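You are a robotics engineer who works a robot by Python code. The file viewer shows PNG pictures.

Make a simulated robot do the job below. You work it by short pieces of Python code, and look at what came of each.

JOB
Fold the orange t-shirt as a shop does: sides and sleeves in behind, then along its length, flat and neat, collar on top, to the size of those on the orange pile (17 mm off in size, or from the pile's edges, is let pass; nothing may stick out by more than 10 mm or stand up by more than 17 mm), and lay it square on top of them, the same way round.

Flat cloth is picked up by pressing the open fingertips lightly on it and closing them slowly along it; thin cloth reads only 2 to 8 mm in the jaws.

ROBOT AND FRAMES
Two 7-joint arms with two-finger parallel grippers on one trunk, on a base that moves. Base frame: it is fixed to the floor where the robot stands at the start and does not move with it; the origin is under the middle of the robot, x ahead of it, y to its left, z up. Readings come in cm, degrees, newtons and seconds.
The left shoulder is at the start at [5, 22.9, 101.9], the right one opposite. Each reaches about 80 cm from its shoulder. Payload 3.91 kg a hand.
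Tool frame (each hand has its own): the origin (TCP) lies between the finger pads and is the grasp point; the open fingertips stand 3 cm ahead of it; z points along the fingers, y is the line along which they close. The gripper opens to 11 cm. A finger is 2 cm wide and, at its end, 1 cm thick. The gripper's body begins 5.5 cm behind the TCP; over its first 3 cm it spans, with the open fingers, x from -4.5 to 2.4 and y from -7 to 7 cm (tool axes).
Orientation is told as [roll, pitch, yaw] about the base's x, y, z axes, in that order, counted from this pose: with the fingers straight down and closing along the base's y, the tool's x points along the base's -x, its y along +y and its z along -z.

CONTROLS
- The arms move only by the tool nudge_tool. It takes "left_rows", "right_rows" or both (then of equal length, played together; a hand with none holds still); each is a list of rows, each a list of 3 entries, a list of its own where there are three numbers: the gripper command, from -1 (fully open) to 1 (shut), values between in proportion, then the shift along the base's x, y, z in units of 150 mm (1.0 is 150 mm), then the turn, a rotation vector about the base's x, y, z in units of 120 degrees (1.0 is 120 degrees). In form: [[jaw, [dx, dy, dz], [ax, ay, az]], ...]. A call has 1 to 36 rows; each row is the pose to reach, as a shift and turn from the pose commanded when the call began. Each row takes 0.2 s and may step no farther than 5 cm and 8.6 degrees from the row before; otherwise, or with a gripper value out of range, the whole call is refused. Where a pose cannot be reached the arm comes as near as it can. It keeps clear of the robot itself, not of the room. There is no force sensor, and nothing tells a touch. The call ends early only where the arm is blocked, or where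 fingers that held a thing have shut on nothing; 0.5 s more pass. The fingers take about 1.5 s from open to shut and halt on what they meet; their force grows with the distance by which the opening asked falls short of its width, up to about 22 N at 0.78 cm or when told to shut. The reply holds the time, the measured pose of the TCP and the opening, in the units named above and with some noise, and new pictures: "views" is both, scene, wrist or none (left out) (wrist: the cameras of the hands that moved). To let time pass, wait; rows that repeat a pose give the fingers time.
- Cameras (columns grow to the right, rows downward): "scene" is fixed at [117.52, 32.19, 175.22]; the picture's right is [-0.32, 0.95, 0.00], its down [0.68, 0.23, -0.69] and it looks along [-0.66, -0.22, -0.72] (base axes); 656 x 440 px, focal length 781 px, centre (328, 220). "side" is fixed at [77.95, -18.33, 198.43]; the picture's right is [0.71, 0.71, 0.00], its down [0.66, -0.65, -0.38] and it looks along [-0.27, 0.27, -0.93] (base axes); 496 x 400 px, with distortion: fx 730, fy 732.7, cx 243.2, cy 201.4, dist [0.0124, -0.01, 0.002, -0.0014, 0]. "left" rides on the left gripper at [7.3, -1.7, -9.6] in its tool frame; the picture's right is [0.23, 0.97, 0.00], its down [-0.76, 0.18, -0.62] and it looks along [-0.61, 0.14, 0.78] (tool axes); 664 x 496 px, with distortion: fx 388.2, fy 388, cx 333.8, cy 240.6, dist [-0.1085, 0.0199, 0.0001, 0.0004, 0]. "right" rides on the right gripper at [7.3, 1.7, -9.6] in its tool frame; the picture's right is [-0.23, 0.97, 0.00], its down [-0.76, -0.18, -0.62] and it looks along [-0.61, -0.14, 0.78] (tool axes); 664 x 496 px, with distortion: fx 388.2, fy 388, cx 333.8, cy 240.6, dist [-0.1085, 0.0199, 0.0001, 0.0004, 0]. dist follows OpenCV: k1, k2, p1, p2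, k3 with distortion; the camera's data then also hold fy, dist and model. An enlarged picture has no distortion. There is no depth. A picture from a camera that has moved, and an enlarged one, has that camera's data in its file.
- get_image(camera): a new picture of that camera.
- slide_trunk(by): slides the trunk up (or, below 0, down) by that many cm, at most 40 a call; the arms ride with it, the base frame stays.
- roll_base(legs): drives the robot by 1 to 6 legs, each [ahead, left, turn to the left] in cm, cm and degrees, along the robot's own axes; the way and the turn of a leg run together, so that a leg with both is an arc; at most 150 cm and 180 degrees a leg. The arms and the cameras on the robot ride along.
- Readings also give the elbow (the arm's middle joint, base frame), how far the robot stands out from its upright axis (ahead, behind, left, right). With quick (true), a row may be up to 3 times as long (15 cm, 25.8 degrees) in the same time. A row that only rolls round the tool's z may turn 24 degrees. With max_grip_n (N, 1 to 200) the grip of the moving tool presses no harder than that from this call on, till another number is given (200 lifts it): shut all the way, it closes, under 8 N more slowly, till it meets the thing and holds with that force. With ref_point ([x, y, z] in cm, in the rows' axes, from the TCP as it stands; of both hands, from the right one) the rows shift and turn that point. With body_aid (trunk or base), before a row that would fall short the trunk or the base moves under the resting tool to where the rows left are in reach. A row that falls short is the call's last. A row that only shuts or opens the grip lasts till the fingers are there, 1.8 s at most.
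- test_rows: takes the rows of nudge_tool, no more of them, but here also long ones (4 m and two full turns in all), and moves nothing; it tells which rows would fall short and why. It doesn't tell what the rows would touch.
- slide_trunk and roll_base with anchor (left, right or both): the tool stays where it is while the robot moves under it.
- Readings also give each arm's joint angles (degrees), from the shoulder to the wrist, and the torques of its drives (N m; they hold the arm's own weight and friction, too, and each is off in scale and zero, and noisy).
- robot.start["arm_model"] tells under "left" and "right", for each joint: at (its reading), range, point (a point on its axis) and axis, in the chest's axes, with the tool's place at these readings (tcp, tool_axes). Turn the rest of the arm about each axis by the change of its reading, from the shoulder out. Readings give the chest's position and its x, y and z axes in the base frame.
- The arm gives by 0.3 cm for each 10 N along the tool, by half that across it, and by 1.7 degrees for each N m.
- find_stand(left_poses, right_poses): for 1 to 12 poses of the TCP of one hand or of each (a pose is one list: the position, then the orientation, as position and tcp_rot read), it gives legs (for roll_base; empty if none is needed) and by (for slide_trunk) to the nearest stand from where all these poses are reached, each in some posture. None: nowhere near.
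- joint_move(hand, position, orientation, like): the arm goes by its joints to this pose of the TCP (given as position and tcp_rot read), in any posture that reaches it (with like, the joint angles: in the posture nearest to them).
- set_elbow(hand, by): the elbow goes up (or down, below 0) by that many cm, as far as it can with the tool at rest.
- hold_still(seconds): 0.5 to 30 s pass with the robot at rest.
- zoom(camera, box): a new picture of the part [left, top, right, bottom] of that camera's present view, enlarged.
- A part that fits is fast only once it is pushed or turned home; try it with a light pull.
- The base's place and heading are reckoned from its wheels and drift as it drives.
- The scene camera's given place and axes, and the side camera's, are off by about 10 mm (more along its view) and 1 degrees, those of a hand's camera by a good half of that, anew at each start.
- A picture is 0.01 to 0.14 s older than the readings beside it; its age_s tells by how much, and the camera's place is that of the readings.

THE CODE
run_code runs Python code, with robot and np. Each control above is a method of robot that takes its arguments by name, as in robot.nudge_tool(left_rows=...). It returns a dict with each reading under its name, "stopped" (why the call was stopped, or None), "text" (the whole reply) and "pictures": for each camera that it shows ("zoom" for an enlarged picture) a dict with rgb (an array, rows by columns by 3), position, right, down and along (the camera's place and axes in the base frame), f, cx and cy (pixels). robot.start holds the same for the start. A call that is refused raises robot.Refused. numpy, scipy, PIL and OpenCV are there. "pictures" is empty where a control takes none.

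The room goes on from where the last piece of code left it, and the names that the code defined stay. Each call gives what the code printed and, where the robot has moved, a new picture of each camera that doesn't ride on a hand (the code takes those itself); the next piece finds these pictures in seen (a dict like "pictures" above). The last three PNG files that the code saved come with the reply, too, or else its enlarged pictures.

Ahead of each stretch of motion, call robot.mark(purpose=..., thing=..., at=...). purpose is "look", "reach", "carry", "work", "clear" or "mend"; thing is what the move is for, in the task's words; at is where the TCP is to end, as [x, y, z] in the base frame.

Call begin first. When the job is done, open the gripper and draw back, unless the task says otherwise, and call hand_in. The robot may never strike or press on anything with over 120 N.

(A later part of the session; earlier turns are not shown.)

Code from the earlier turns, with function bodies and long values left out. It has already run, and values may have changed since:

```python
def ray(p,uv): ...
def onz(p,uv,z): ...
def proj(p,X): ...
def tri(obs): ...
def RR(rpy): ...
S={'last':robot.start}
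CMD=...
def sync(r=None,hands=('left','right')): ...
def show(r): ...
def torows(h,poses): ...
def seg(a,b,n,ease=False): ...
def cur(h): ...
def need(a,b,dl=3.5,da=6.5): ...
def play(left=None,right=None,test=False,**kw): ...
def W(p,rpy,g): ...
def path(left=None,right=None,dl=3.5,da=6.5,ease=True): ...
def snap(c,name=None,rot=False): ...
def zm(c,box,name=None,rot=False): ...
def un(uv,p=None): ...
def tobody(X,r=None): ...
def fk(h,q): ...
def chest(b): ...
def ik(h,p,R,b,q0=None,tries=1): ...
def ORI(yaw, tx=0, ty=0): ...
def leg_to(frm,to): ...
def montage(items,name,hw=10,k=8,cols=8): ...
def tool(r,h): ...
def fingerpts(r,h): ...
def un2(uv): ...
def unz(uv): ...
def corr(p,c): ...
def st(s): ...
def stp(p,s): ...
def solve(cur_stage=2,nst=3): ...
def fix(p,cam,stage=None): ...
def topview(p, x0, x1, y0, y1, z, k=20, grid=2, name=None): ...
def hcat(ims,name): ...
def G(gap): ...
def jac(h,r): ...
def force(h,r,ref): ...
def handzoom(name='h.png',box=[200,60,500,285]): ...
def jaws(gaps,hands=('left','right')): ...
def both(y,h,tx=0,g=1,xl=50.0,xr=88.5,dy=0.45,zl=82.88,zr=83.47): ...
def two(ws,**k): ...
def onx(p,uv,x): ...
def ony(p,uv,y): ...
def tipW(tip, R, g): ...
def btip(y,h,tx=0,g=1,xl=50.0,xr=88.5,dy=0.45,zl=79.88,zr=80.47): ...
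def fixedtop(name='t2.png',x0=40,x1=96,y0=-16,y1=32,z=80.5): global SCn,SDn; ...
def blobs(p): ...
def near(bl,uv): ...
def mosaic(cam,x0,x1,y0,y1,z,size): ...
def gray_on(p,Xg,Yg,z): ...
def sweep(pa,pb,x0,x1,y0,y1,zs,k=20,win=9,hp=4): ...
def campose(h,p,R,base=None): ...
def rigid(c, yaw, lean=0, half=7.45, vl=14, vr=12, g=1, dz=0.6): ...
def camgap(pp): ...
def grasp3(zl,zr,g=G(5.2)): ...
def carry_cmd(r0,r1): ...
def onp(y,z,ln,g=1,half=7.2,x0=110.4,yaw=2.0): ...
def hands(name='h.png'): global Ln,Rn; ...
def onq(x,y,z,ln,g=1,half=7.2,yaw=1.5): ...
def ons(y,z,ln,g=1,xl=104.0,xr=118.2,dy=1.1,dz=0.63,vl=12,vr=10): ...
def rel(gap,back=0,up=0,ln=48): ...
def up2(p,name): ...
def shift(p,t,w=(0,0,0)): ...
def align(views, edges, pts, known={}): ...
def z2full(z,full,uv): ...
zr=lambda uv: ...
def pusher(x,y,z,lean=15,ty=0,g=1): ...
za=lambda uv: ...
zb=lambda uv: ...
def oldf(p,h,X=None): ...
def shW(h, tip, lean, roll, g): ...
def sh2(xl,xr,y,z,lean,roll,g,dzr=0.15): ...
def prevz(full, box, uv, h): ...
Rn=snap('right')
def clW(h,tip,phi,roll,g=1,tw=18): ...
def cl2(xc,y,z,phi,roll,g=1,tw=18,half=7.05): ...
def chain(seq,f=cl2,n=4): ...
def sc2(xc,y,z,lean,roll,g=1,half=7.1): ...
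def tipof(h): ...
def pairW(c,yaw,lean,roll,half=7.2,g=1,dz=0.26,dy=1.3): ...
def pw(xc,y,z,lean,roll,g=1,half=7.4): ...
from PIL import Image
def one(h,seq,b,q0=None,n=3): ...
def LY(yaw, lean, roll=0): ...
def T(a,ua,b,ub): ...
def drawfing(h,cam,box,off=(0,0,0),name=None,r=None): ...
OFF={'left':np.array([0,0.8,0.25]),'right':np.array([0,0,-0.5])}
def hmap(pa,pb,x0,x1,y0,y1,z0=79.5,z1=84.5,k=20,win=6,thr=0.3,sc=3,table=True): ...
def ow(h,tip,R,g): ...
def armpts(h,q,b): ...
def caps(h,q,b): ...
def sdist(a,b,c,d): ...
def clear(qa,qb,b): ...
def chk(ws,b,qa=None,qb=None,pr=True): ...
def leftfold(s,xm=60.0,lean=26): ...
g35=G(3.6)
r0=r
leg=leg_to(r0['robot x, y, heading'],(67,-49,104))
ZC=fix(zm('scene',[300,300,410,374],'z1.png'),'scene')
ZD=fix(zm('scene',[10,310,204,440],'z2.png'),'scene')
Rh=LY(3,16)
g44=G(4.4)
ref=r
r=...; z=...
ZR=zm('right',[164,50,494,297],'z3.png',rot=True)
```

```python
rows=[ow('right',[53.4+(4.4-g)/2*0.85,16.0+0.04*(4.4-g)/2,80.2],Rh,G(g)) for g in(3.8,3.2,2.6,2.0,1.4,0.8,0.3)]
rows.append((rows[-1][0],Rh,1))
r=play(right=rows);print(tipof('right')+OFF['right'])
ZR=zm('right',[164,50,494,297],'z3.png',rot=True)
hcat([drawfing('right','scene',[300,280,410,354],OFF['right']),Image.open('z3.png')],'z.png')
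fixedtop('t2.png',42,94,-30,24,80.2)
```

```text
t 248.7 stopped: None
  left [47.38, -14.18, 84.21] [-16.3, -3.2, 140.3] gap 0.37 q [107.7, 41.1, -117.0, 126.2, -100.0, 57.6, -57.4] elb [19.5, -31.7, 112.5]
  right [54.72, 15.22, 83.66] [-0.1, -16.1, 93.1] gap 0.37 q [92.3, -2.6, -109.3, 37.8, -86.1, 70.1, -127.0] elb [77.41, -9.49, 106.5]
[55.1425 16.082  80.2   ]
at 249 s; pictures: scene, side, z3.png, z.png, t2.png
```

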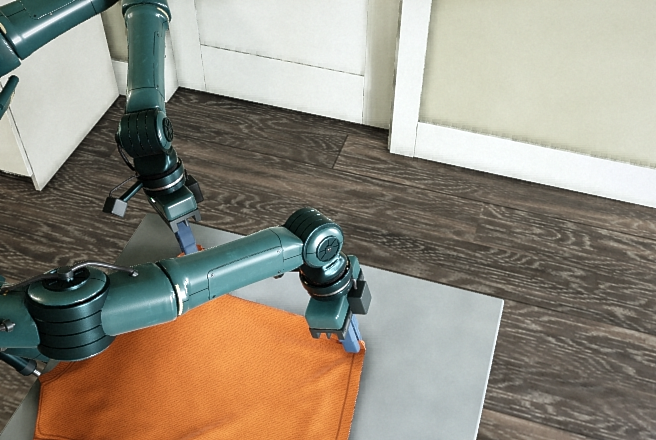

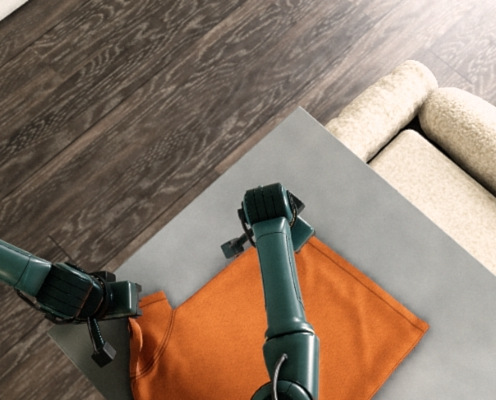

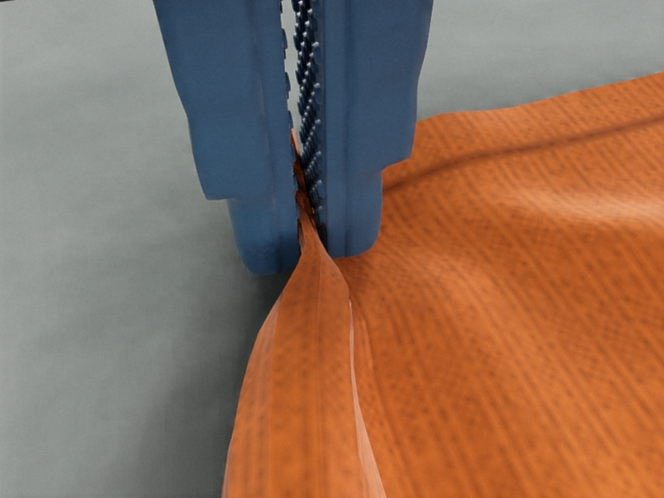

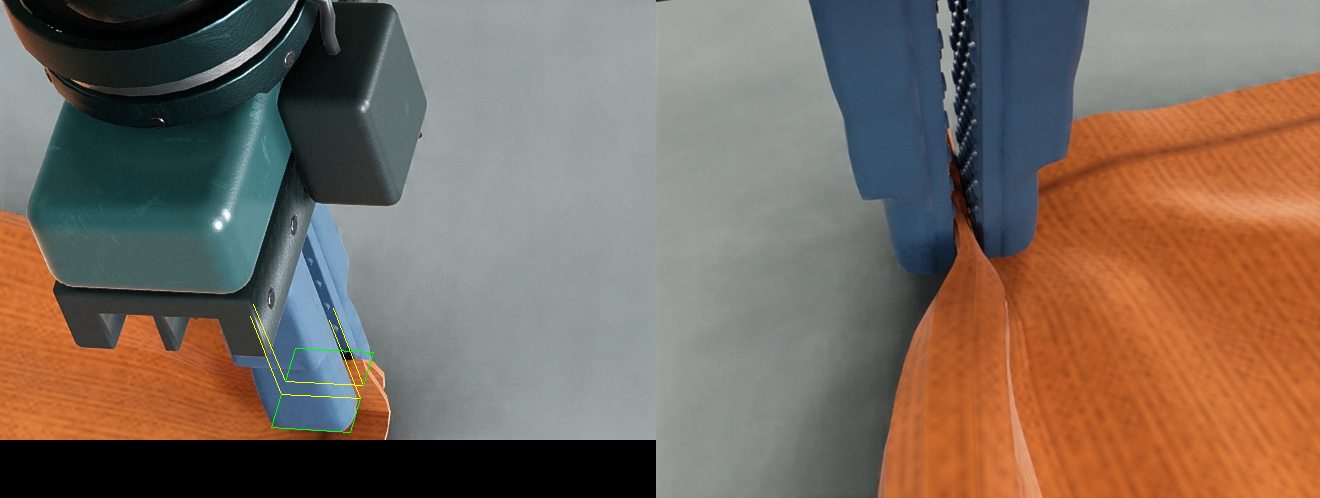

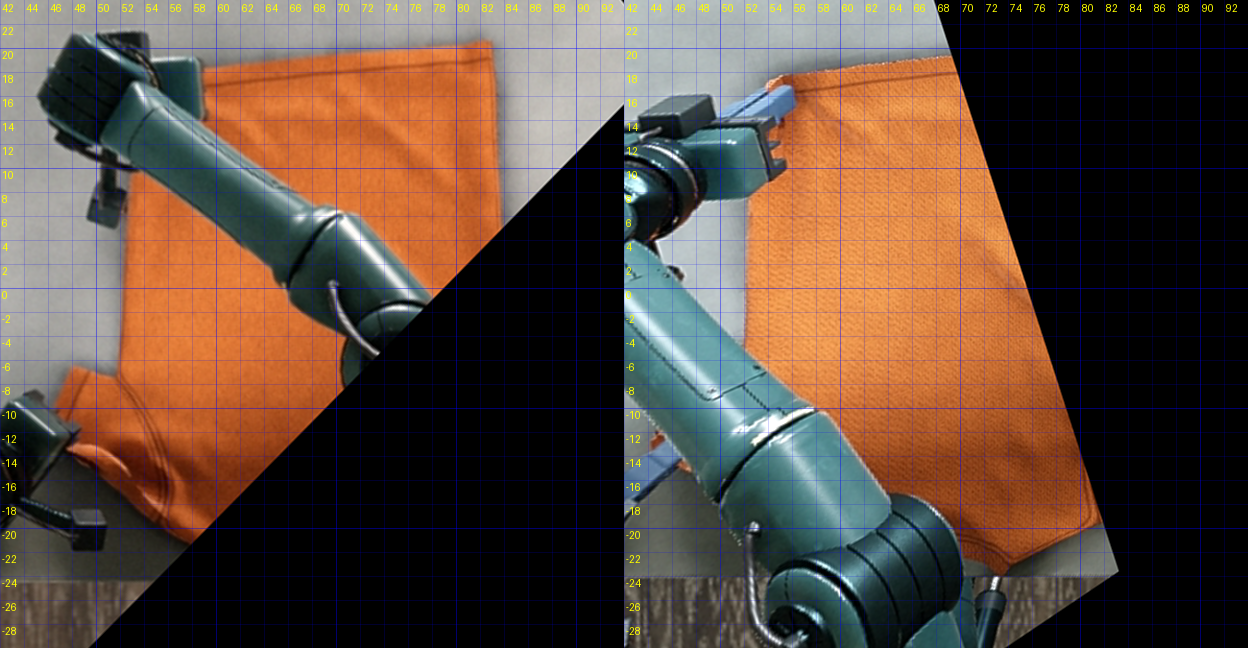

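```python
robot.mark(purpose='work',thing='orange t-shirt: fold the left side and sleeve in',at=[71,-13.5,84.5])
def leftfold(s):
    th=np.pi*s;k=(1-np.cos(th))/2
    L=ow('left',[47.8+23.4*k,-12.6+0.7*k,81.55+0.3*k+9.6*np.sin(th)],LY(50-100*s,3+24*np.sin(th)+9*s,-16+22*s),1)
    Rr=ow('right',[55.15+6.9*k,16.08+0.62*k,80.2+1.0*k+2.9*np.sin(th)],LY(3,16+6*np.sin(th),28*s),1)
    return L,Rr
ss=np.linspace(0,1,23)[1:]
ws=[leftfold(s) for s in ss]
rb=S['last']['chest position'];b=(rb[0],rb[1],104.1,rb[2])
o,_,_=chk(ws[::3],b)
pp={'left':[w[0] for w in ws[:19]],'right':[w[1] for w in ws[:19]]}
t=play(left=[w[0] for w in ws],right=[w[1] for w in ws],test=True)
if 'every row' in t['text']:
    r=play(**pp)
    hands()
    fixedtop('t2.png',42,94,-30,24,80.6)
```

```text
[ 110.   40. -116.  127. -100.   61.  -61.] 0.0 | [  93.   -1. -108.   41.  -87.   69. -126.] 0.0 clear 11.9
   [ 113.   36. -111.  131. -102.   68.  -67.] 0.0 | [  95.    5. -108.   51.  -89.   65. -122.] 0.0 clear 12.8
   [ 114.   30. -105.  133. -105.   73.  -71.] 0.0 | [  96.   11. -107.   59.  -91.   61. -120.] 0.0 clear 13.0
   [ 113.   23. -101.  132. -108.   74.  -77.] 0.0 | [  97.   16. -107.   65.  -90.   57. -120.] 0.0 clear 13.3
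   [ 112.   15. -100.  127. -108.   71.  -86.] 0.0 | [  97.   21. -107.   68.  -88.   53. -123.] 0.0 clear 13.1
   [ 109.    9. -100.  120. -105.   68.  -99.] 0.0 | [  96.   25. -107.   69.  -84.   51. -128.] 0.0 clear 11.6
   [ 106.    2. -102.  111. -100.   66. -116.] 0.0 | [  94.   27. -106.   69.  -79.   49. -134.] 0.0 clear 10.0
   [ 101.   -4. -104.  102.  -95.   68. -135.] 0.0 | [  92.   28. -105.   66.  -72.   47. -141.] 0.0 clear 9.7
every row is in reach
t 253.0 stopped: None
  left [69.65, -13.71, 88.39] [2.7, -20.9, 53.7] gap 0.36 q [112.7, 0.0, -107.0, 111.4, -95.3, 58.5, -115.4] elb [38.49, -21.5, 117.28]
  right [62.6, 15.84, 85.47] [23.9, -18.3, 93.0] gap 0.37 q [92.0, 27.9, -101.5, 68.8, -82.4, 51.1, -133.2] elb [93.6, -8.0, 106.5]
at 253 s; pictures: scene, side, h.png, t2.png
```

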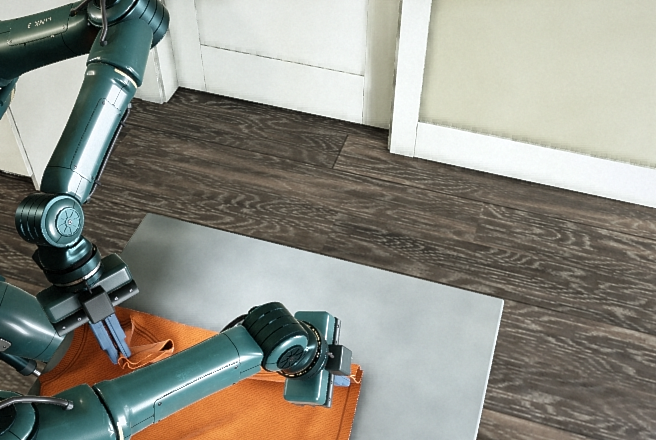

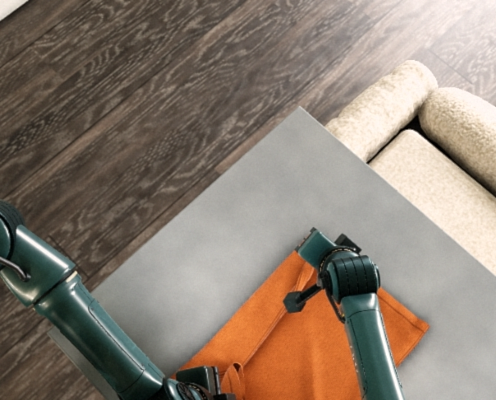

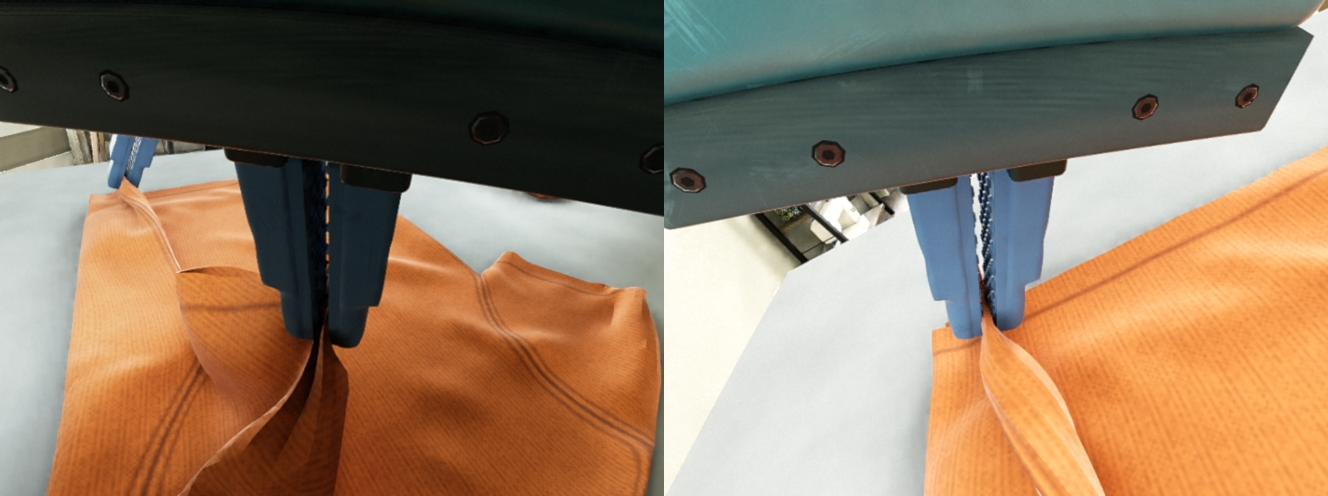

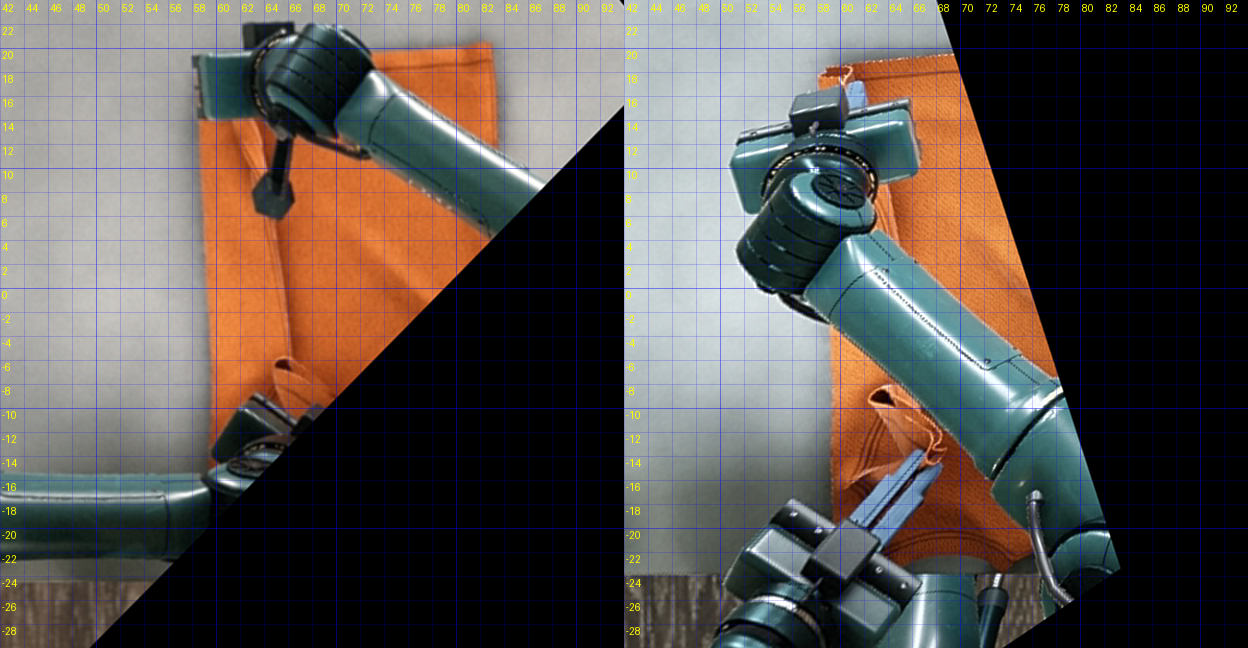

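```python
ZA=fix(zm('scene',[85,300,215,387],'z1.png'),'scene');ZB=fix(zm('side',[190,330,277,400],'zs.png'),'side')
ZL=fix(zm('left',[270,0,663,294],'z3.png',rot=True),'left')
hcat([Image.open('z1.png'),Image.open('zs.png')],'z.png');Image.open('z3.png').save('z4.png')
```

```text
at 253 s; pictures: z3.png, z.png, z4.png
```

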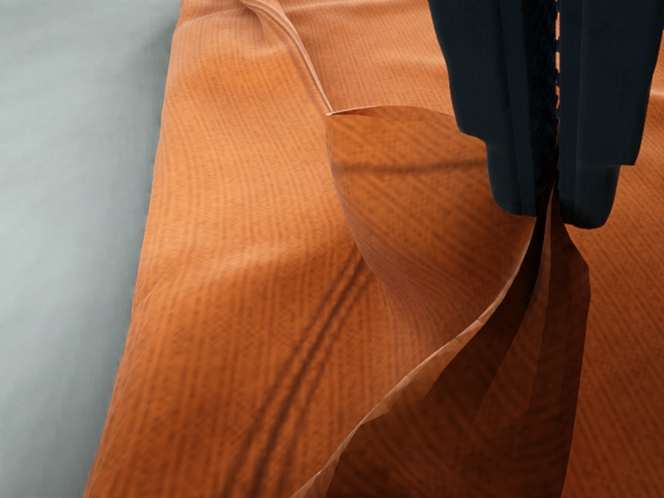

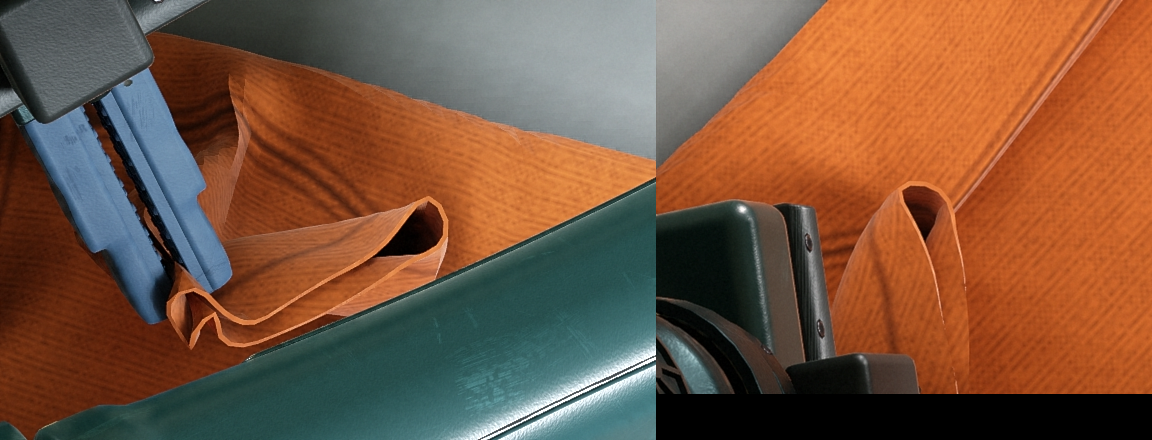

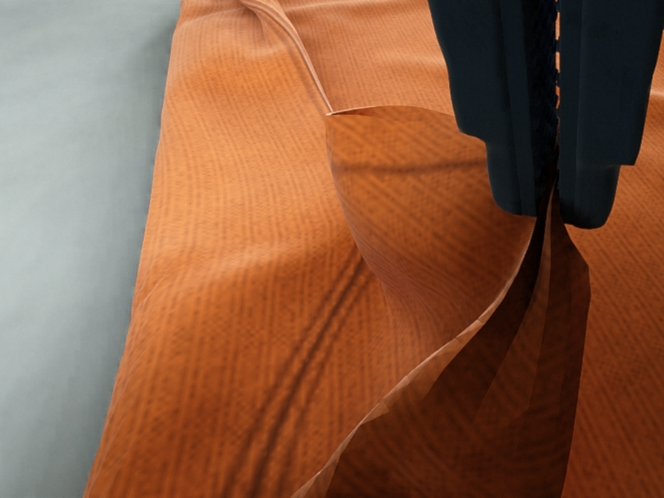

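```python
Lw=[ow('left',[70.9,-12.1,83.6],LY(-44,8,10),1),ow('left',[71.5,-12.1,81.7],LY(-50,-4,18),1)]
Rw=[leftfold(0.93)[1],leftfold(1.0)[1]]
chk(list(zip(Lw,Rw)),b)
pp=path(left=Lw,right=Rw,dl=1.2,da=4.5)
t=play(**pp,test=True)
if 'every row' in t['text']:
    r=play(**pp)
    ZA=fix(zm('scene',[45,290,215,404],'z1.png'),'scene')
    hands()
    fixedtop('t2.png',42,94,-30,24,80.6)
```

```text
[ 109.   -9. -106.   99.  -87.   71. -130.] 0.0 | [  91.   28. -101.   67.  -79.   50. -137.] 0.0 clear 8.0
   [ 100.  -19. -104.   88.  -90.   88. -139.] 0.0 | [  90.   29. -101.   66.  -76.   49. -140.] 0.0 clear 3.3
every row is in reach
t 255.2 stopped: None
  left [72.26, -13.53, 84.29] [18.0, 4.1, 39.9] gap 0.35 q [108.9, -21.2, -110.3, 87.8, -81.5, 79.1, -140.1] elb [49.71, -20.61, 114.51]
  right [63.05, 16.01, 84.25] [27.9, -15.7, 93.2] gap 0.37 q [88.5, 28.8, -98.4, 66.0, -77.5, 50.8, -140.1] elb [94.1, -8.1, 104.88]
at 255 s; pictures: scene, side, z1.png, h.png, t2.png
```

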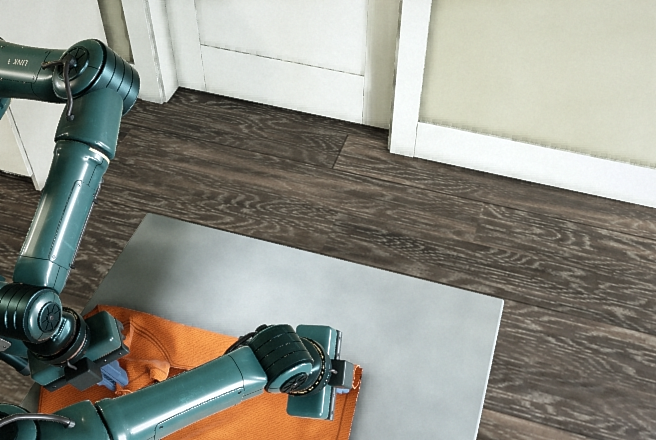

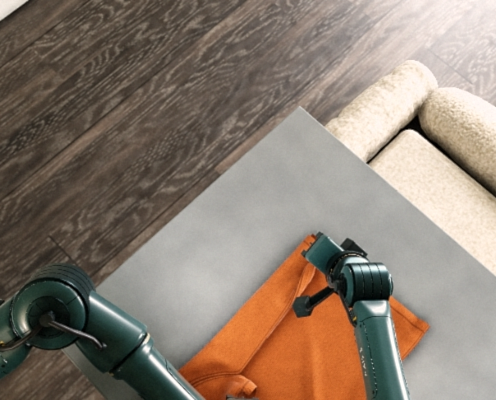

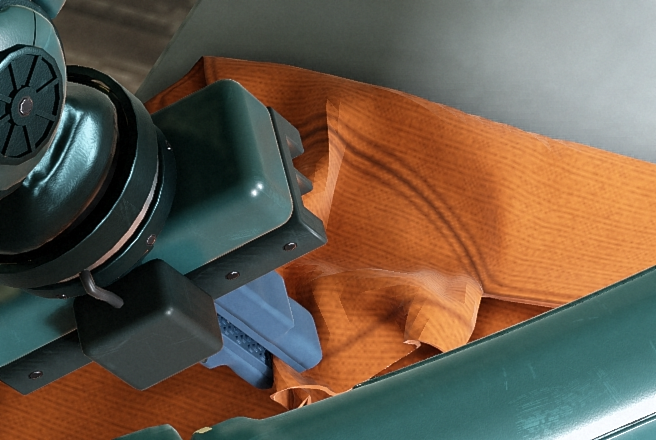

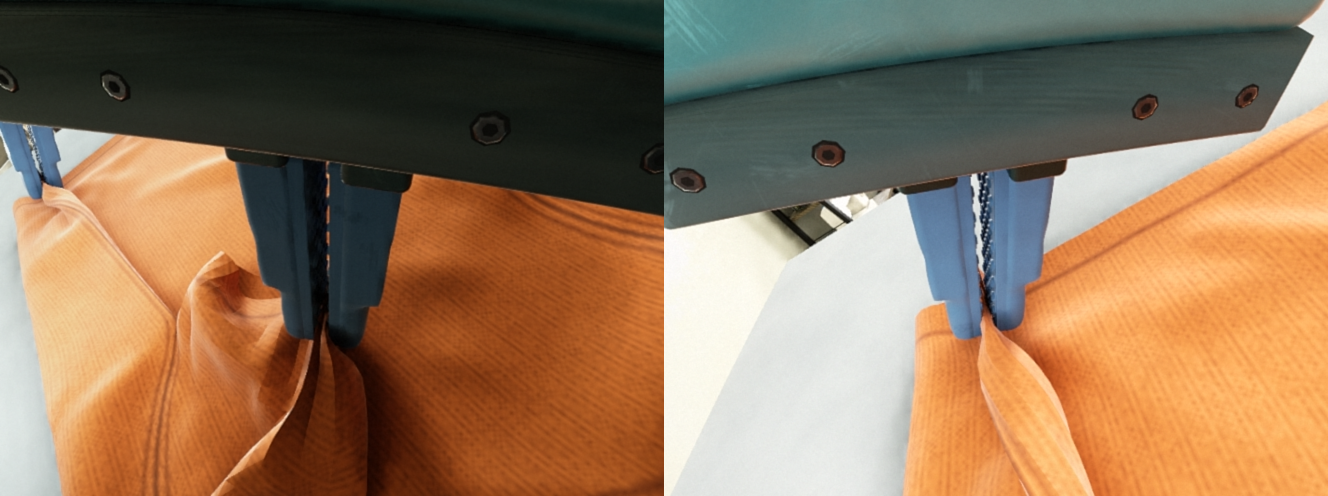

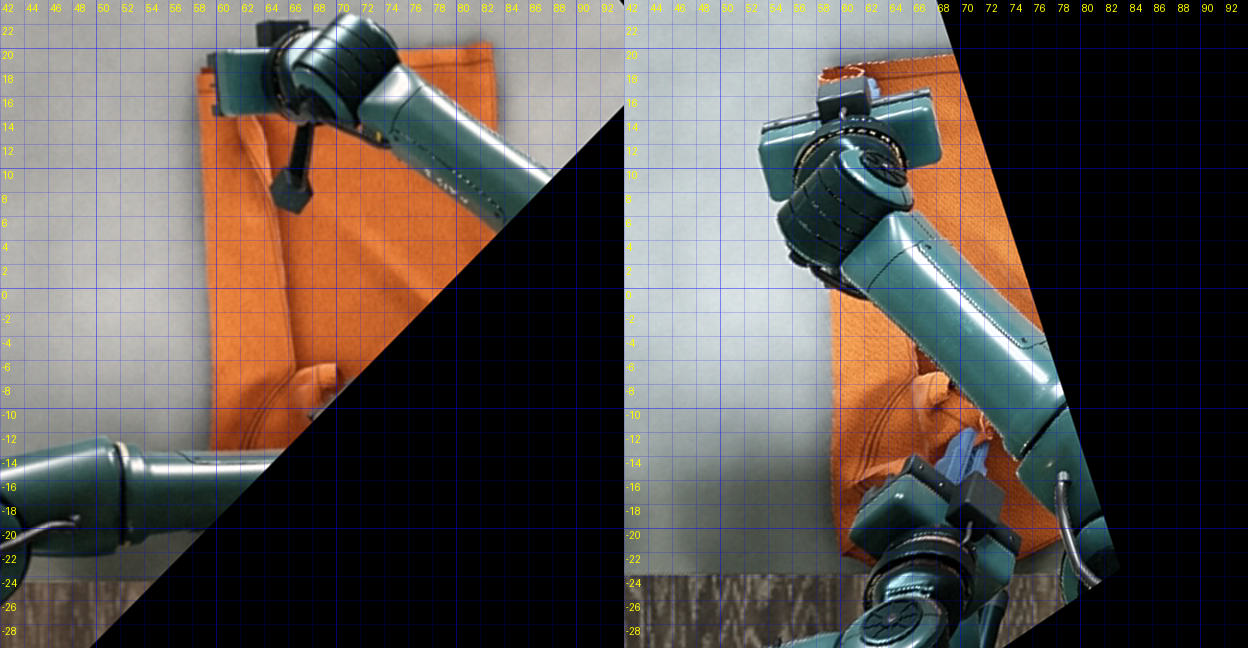

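```python
Rr=CMD['right']['R'];g25=G(2.4)
robot.mark(purpose='clear',thing='left hem corner of the orange t-shirt',at=[84,8,95])
rows=[ow('right',[62.3,16.7,81.5],Rr,G(1.4)),ow('right',[62.7,16.7,81.8],Rr,g25),ow('right',[62.7,16.7,81.8],Rr,g25)]
r=play(right=rows)
pp=path(right=[ow('right',[65.5,16.5,84],Rr,g25),ow('right',[76,12,89],LY(3,14,20),g25),ow('right',[88,2,92],LY(0,10,12),g35)],dl=3.5)
t=play(**pp,test=True)
if 'every row' in t['text']:
    r=play(**pp)
    robot.mark(purpose='work',thing='orange t-shirt: smooth the left sleeve',at=[73.5,-15,84.3])
    r=play(**path(left=[ow('left',[73.0,-13.7,81.7],LY(-50,-2,16),1)],dl=0.7))
    ZA=fix(zm('scene',[45,290,215,404],'z1.png'),'scene')
    hands()
    fixedtop('t2.png',42,94,-30,24,80.6)
```

```text
t 255.9 stopped: None
  left [72.26, -13.53, 84.31] [18.0, 4.0, 39.9] gap 0.35 q [109.0, -21.2, -110.3, 87.9, -81.5, 79.1, -140.0] elb [49.71, -20.61, 114.51]
  right [63.73, 16.01, 84.83] [27.9, -15.8, 93.2] gap 2.36 q [89.1, 30.0, -98.2, 67.0, -77.3, 51.4, -140.2] elb [94.7, -8.2, 105.18]
every row is in reach
t 258.6 stopped: None
  left [72.25, -13.52, 84.3] [18.0, 4.0, 39.9] gap 0.35 q [109.0, -21.2, -110.3, 87.9, -81.6, 79.0, -140.0] elb [49.71, -20.61, 114.51]
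  right [88.21, 1.47, 95.38] [12.1, -10.3, 90.0] gap 3.58 q [112.9, 74.1, -102.0, 111.2, -80.9, 81.2, -129.8] elb [114.21, -22.0, 109.61]
t 259.6 stopped: None
  left [73.61, -15.09, 84.34] [15.8, 2.0, 39.9] gap 0.35 q [105.9, -20.5, -106.7, 89.8, -84.7, 80.5, -136.7] elb [49.31, -20.2, 113.19]
  right [88.17, 1.5, 95.37] [12.0, -10.0, 89.9] gap 3.58 q [112.8, 73.8, -102.0, 110.9, -80.7, 81.5, -129.7] elb [114.1, -21.9, 109.6]
at 260 s; pictures: scene, side, z1.png, h.png, t2.png
```

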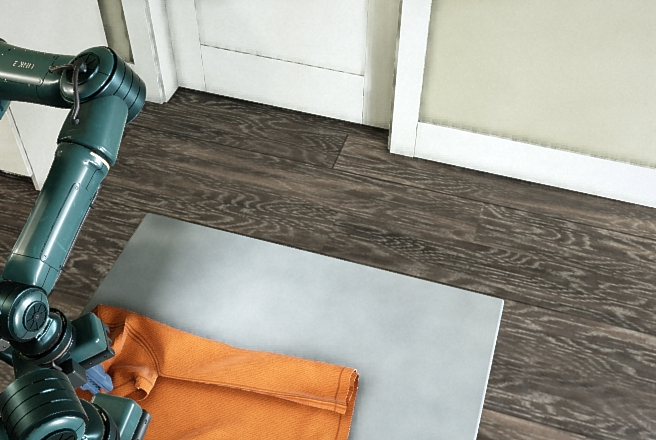

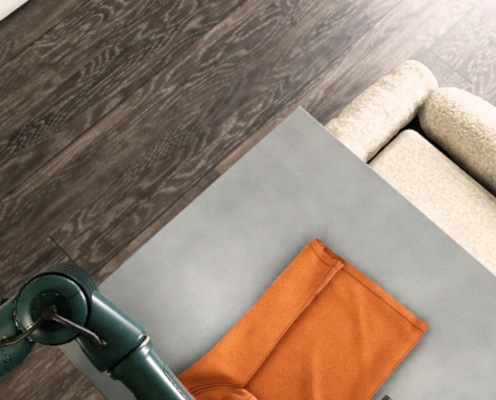

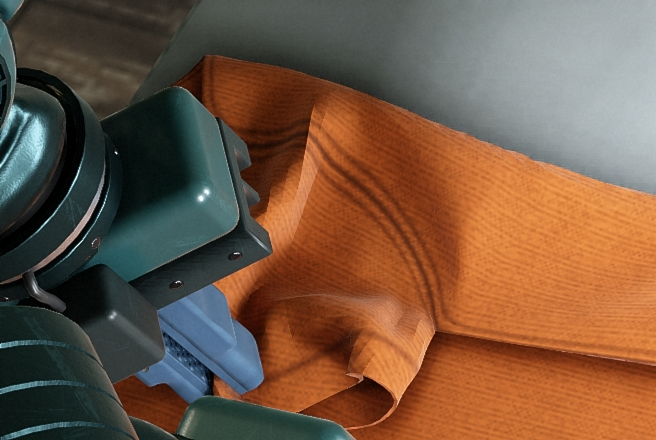

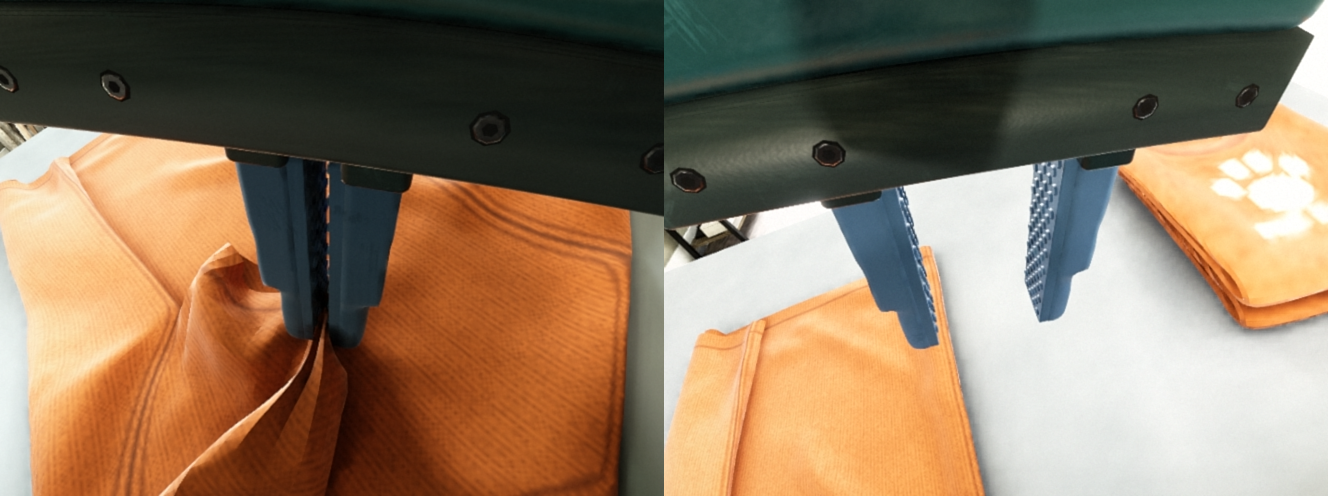

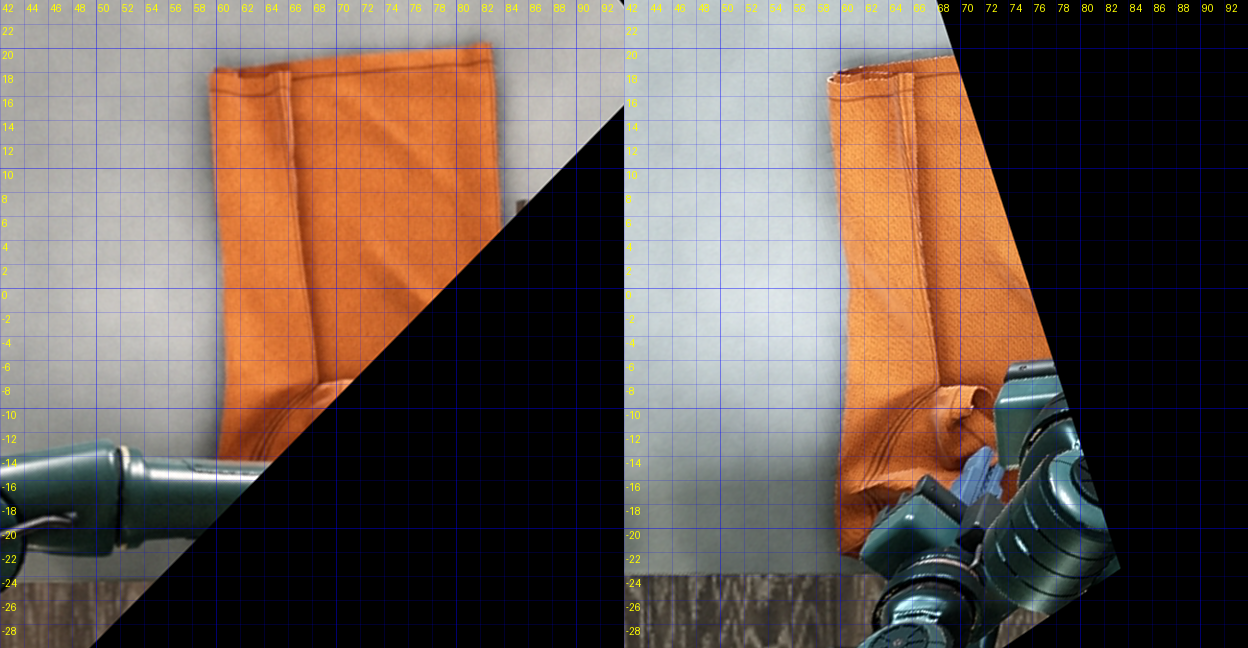

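```python
Rl=CMD['left']['R']
rows=path(left=[ow('left',[71.6,-12.4,81.8],Rl,1)],dl=0.8)['left']
rows.append((rows[-1][0],Rl,G(3.0)))
r=play(left=rows)
robot.mark(purpose='clear',thing='left sleeve of the orange t-shirt',at=[68,-19,95])
pp=path(left=[ow('left',[72.3,-13.6,85.5],LY(-48,0,14),G(3.0)),ow('left',[68,-17,92],LY(-25,8,4),g35)],dl=2.2,da=5.5)
r=play(**pp)
ZA=fix(zm('scene',[45,290,215,404],'z1.png'),'scene')
hands()
fixedtop('t2.png',42,94,-30,24,80.6)
```

```text
t 261.1 stopped: None
  left [72.16, -13.76, 84.4] [16.0, 2.0, 39.9] gap 2.95 q [105.9, -18.1, -107.4, 90.2, -85.2, 80.0, -138.7] elb [48.02, -20.01, 113.3]
  right [88.17, 1.5, 95.37] [12.0, -10.0, 89.9] gap 3.58 q [112.8, 73.8, -102.0, 110.9, -80.7, 81.5, -129.7] elb [114.1, -21.9, 109.6]
t 263.0 stopped: None
  left [68.05, -18.31, 94.75] [3.9, -8.1, 65.3] gap 3.55 q [114.3, 0.5, -93.8, 109.9, -77.2, 79.5, -110.5] elb [38.5, -22.0, 118.6]
  right [88.18, 1.5, 95.37] [12.0, -10.0, 89.9] gap 3.58 q [112.8, 73.8, -102.0, 110.9, -80.7, 81.5, -129.7] elb [114.1, -21.9, 109.6]
at 263 s; pictures: scene, side, z1.png, h.png, t2.png
```

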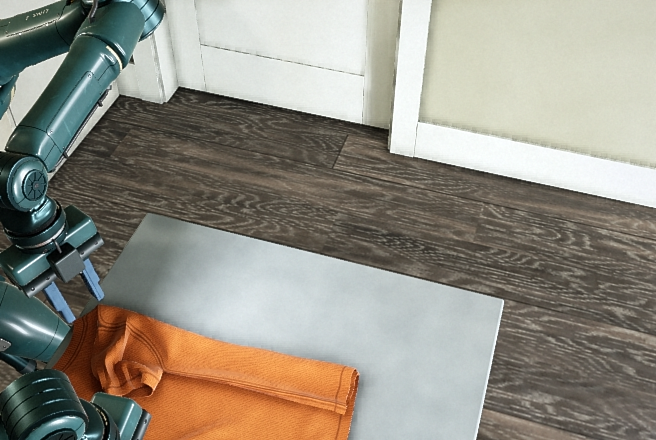

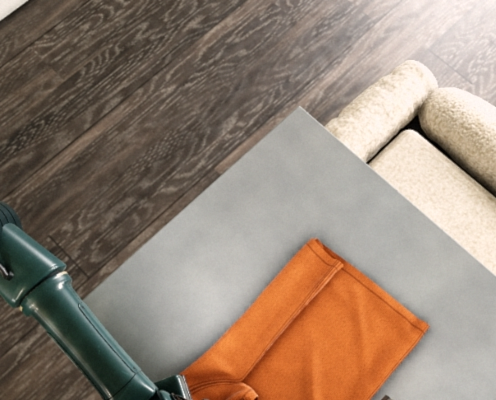

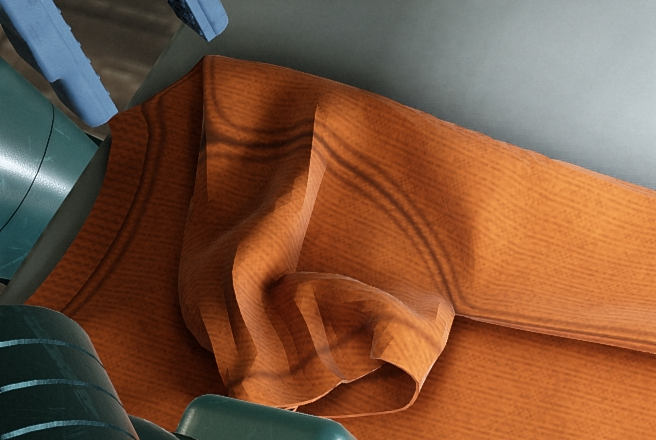

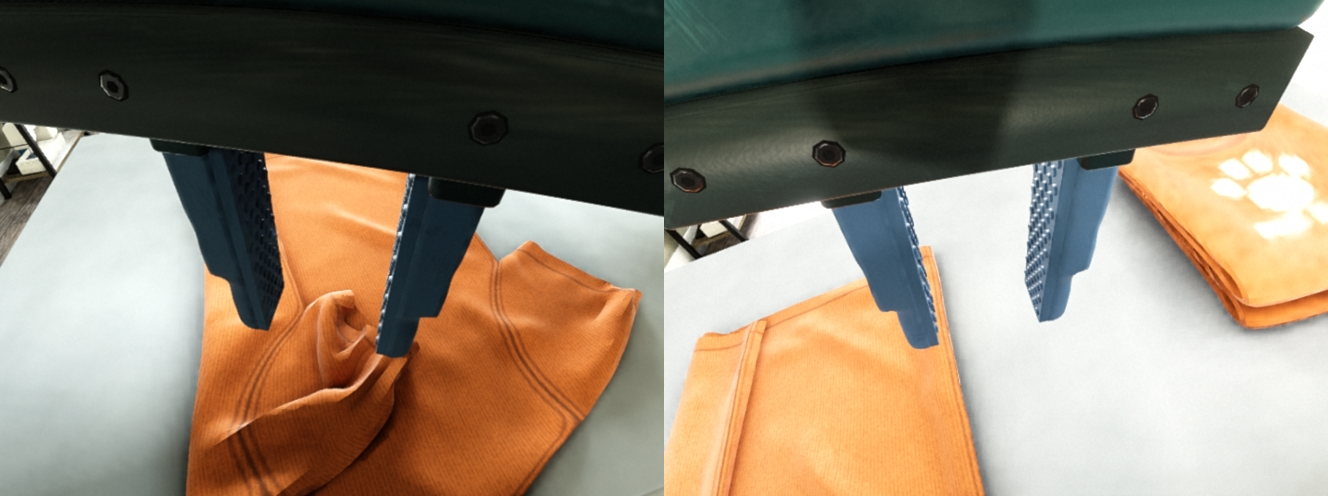

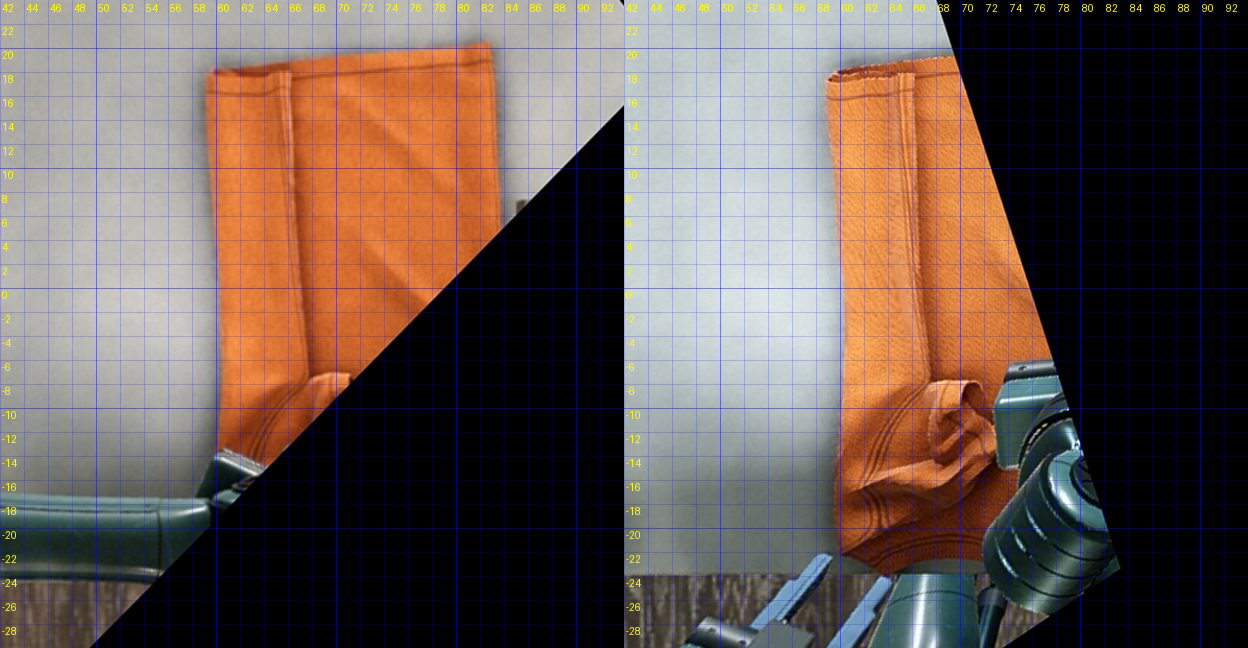

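```python
ZL=shift(fix(zm('left',[210,0,490,210],'z3.png',rot=True),'left'),OFF['left'])
ZA=fix(zm('scene',[75,300,195,400],'z1.png'),'scene')
hcat([Image.open('z1.png'),Image.open('z3.png')],'z.png')
hcat([topview(ZA,58,78,-23,-4,81.2,32,1),topview(ZL,58,78,-23,-4,81.2,32,1)],'t3.png')
hmap(ZL,ZA,58,77,-20,-5,79.5,84.5,k=16,win=5,sc=4).save('sw.png')
```

```text
at 263 s; pictures: z.png, t3.png, sw.png
```

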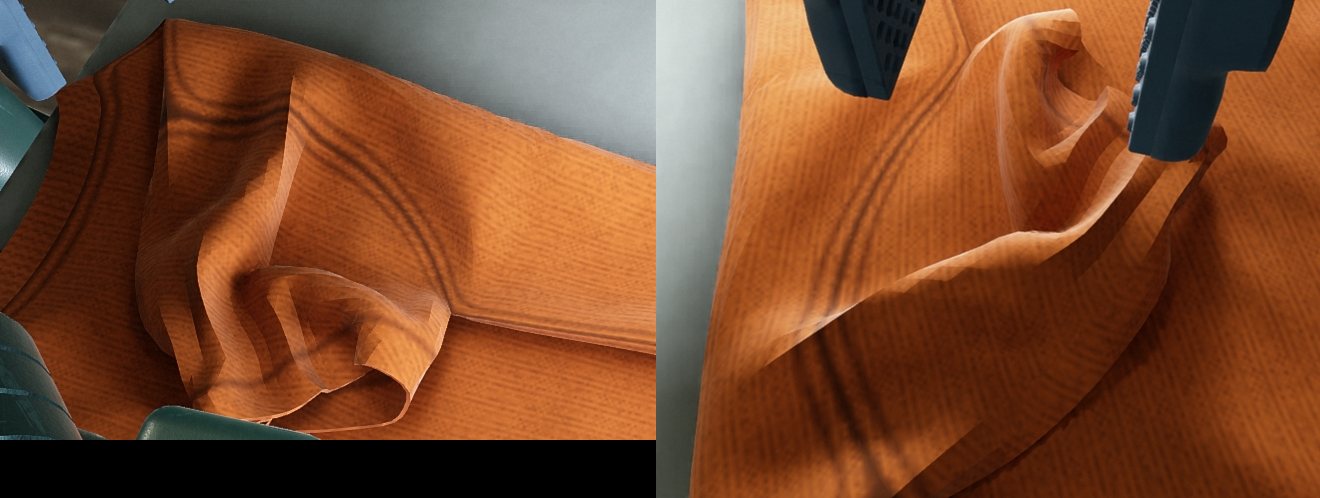

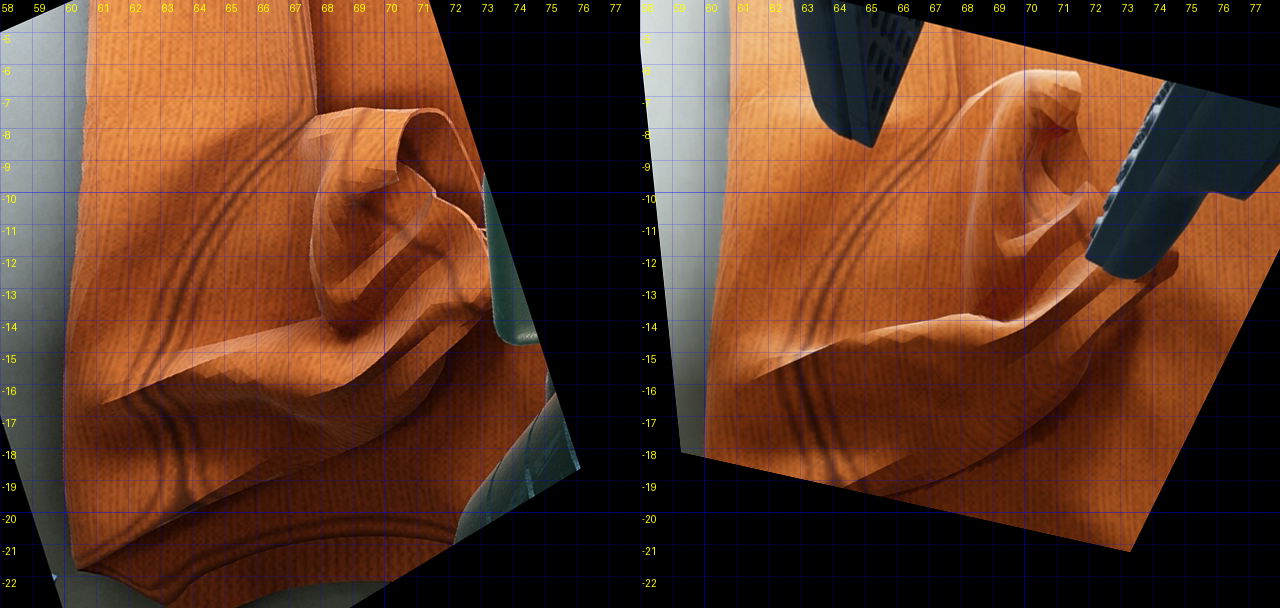

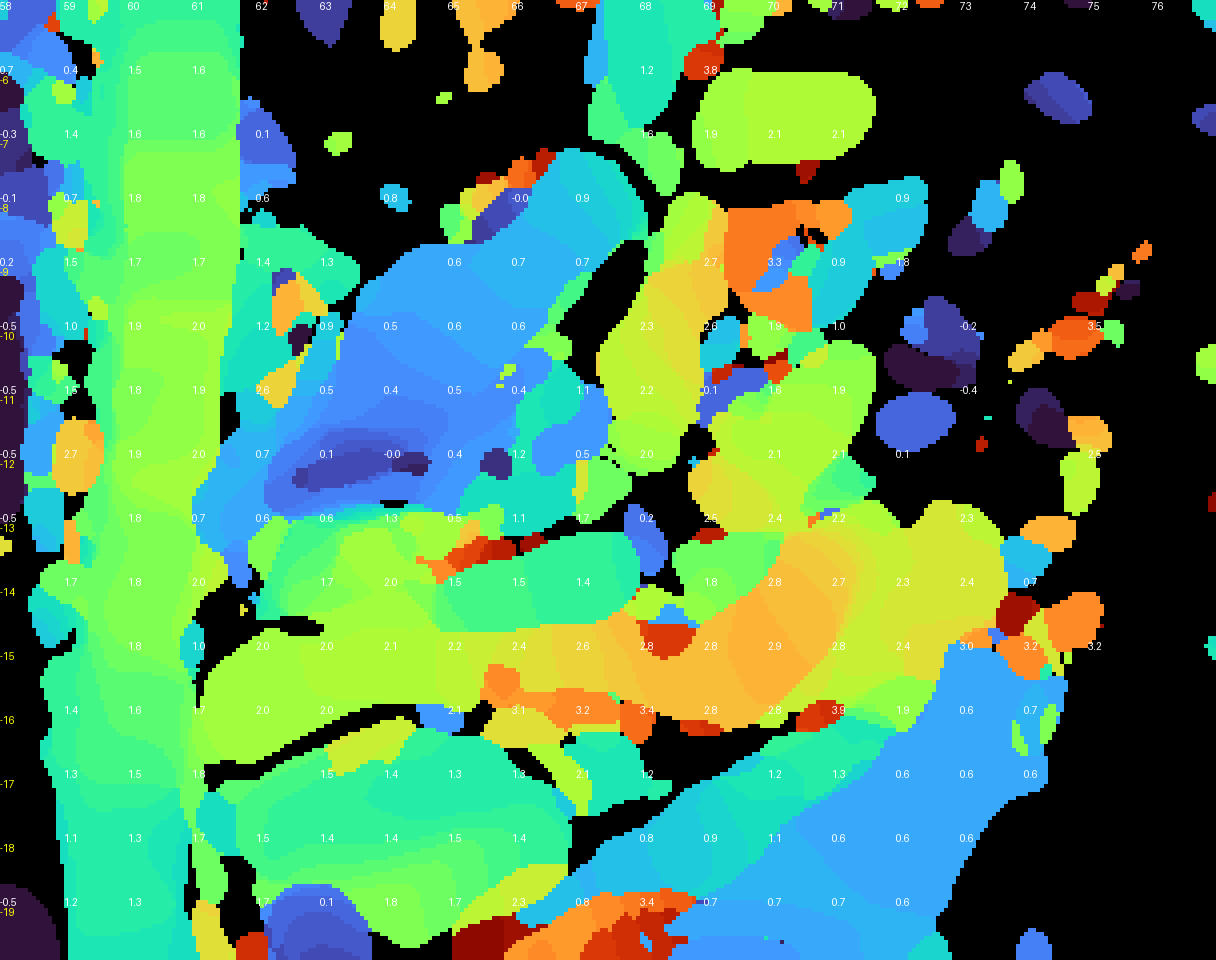

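```python
ln=shift(fix(Ln,'left'),OFF['left']);rn=shift(fix(Rn,'right'),OFF['right'])
hcat([topview(ln,56,100,-26,24,80.3,15,2),topview(rn,56,100,-26,24,80.3,15,2)],'t3.png')
ZL2=zm('left',[0,20,260,215],'z3.png',rot=True)
```

```text
at 263 s; pictures: t3.png, z3.png
```

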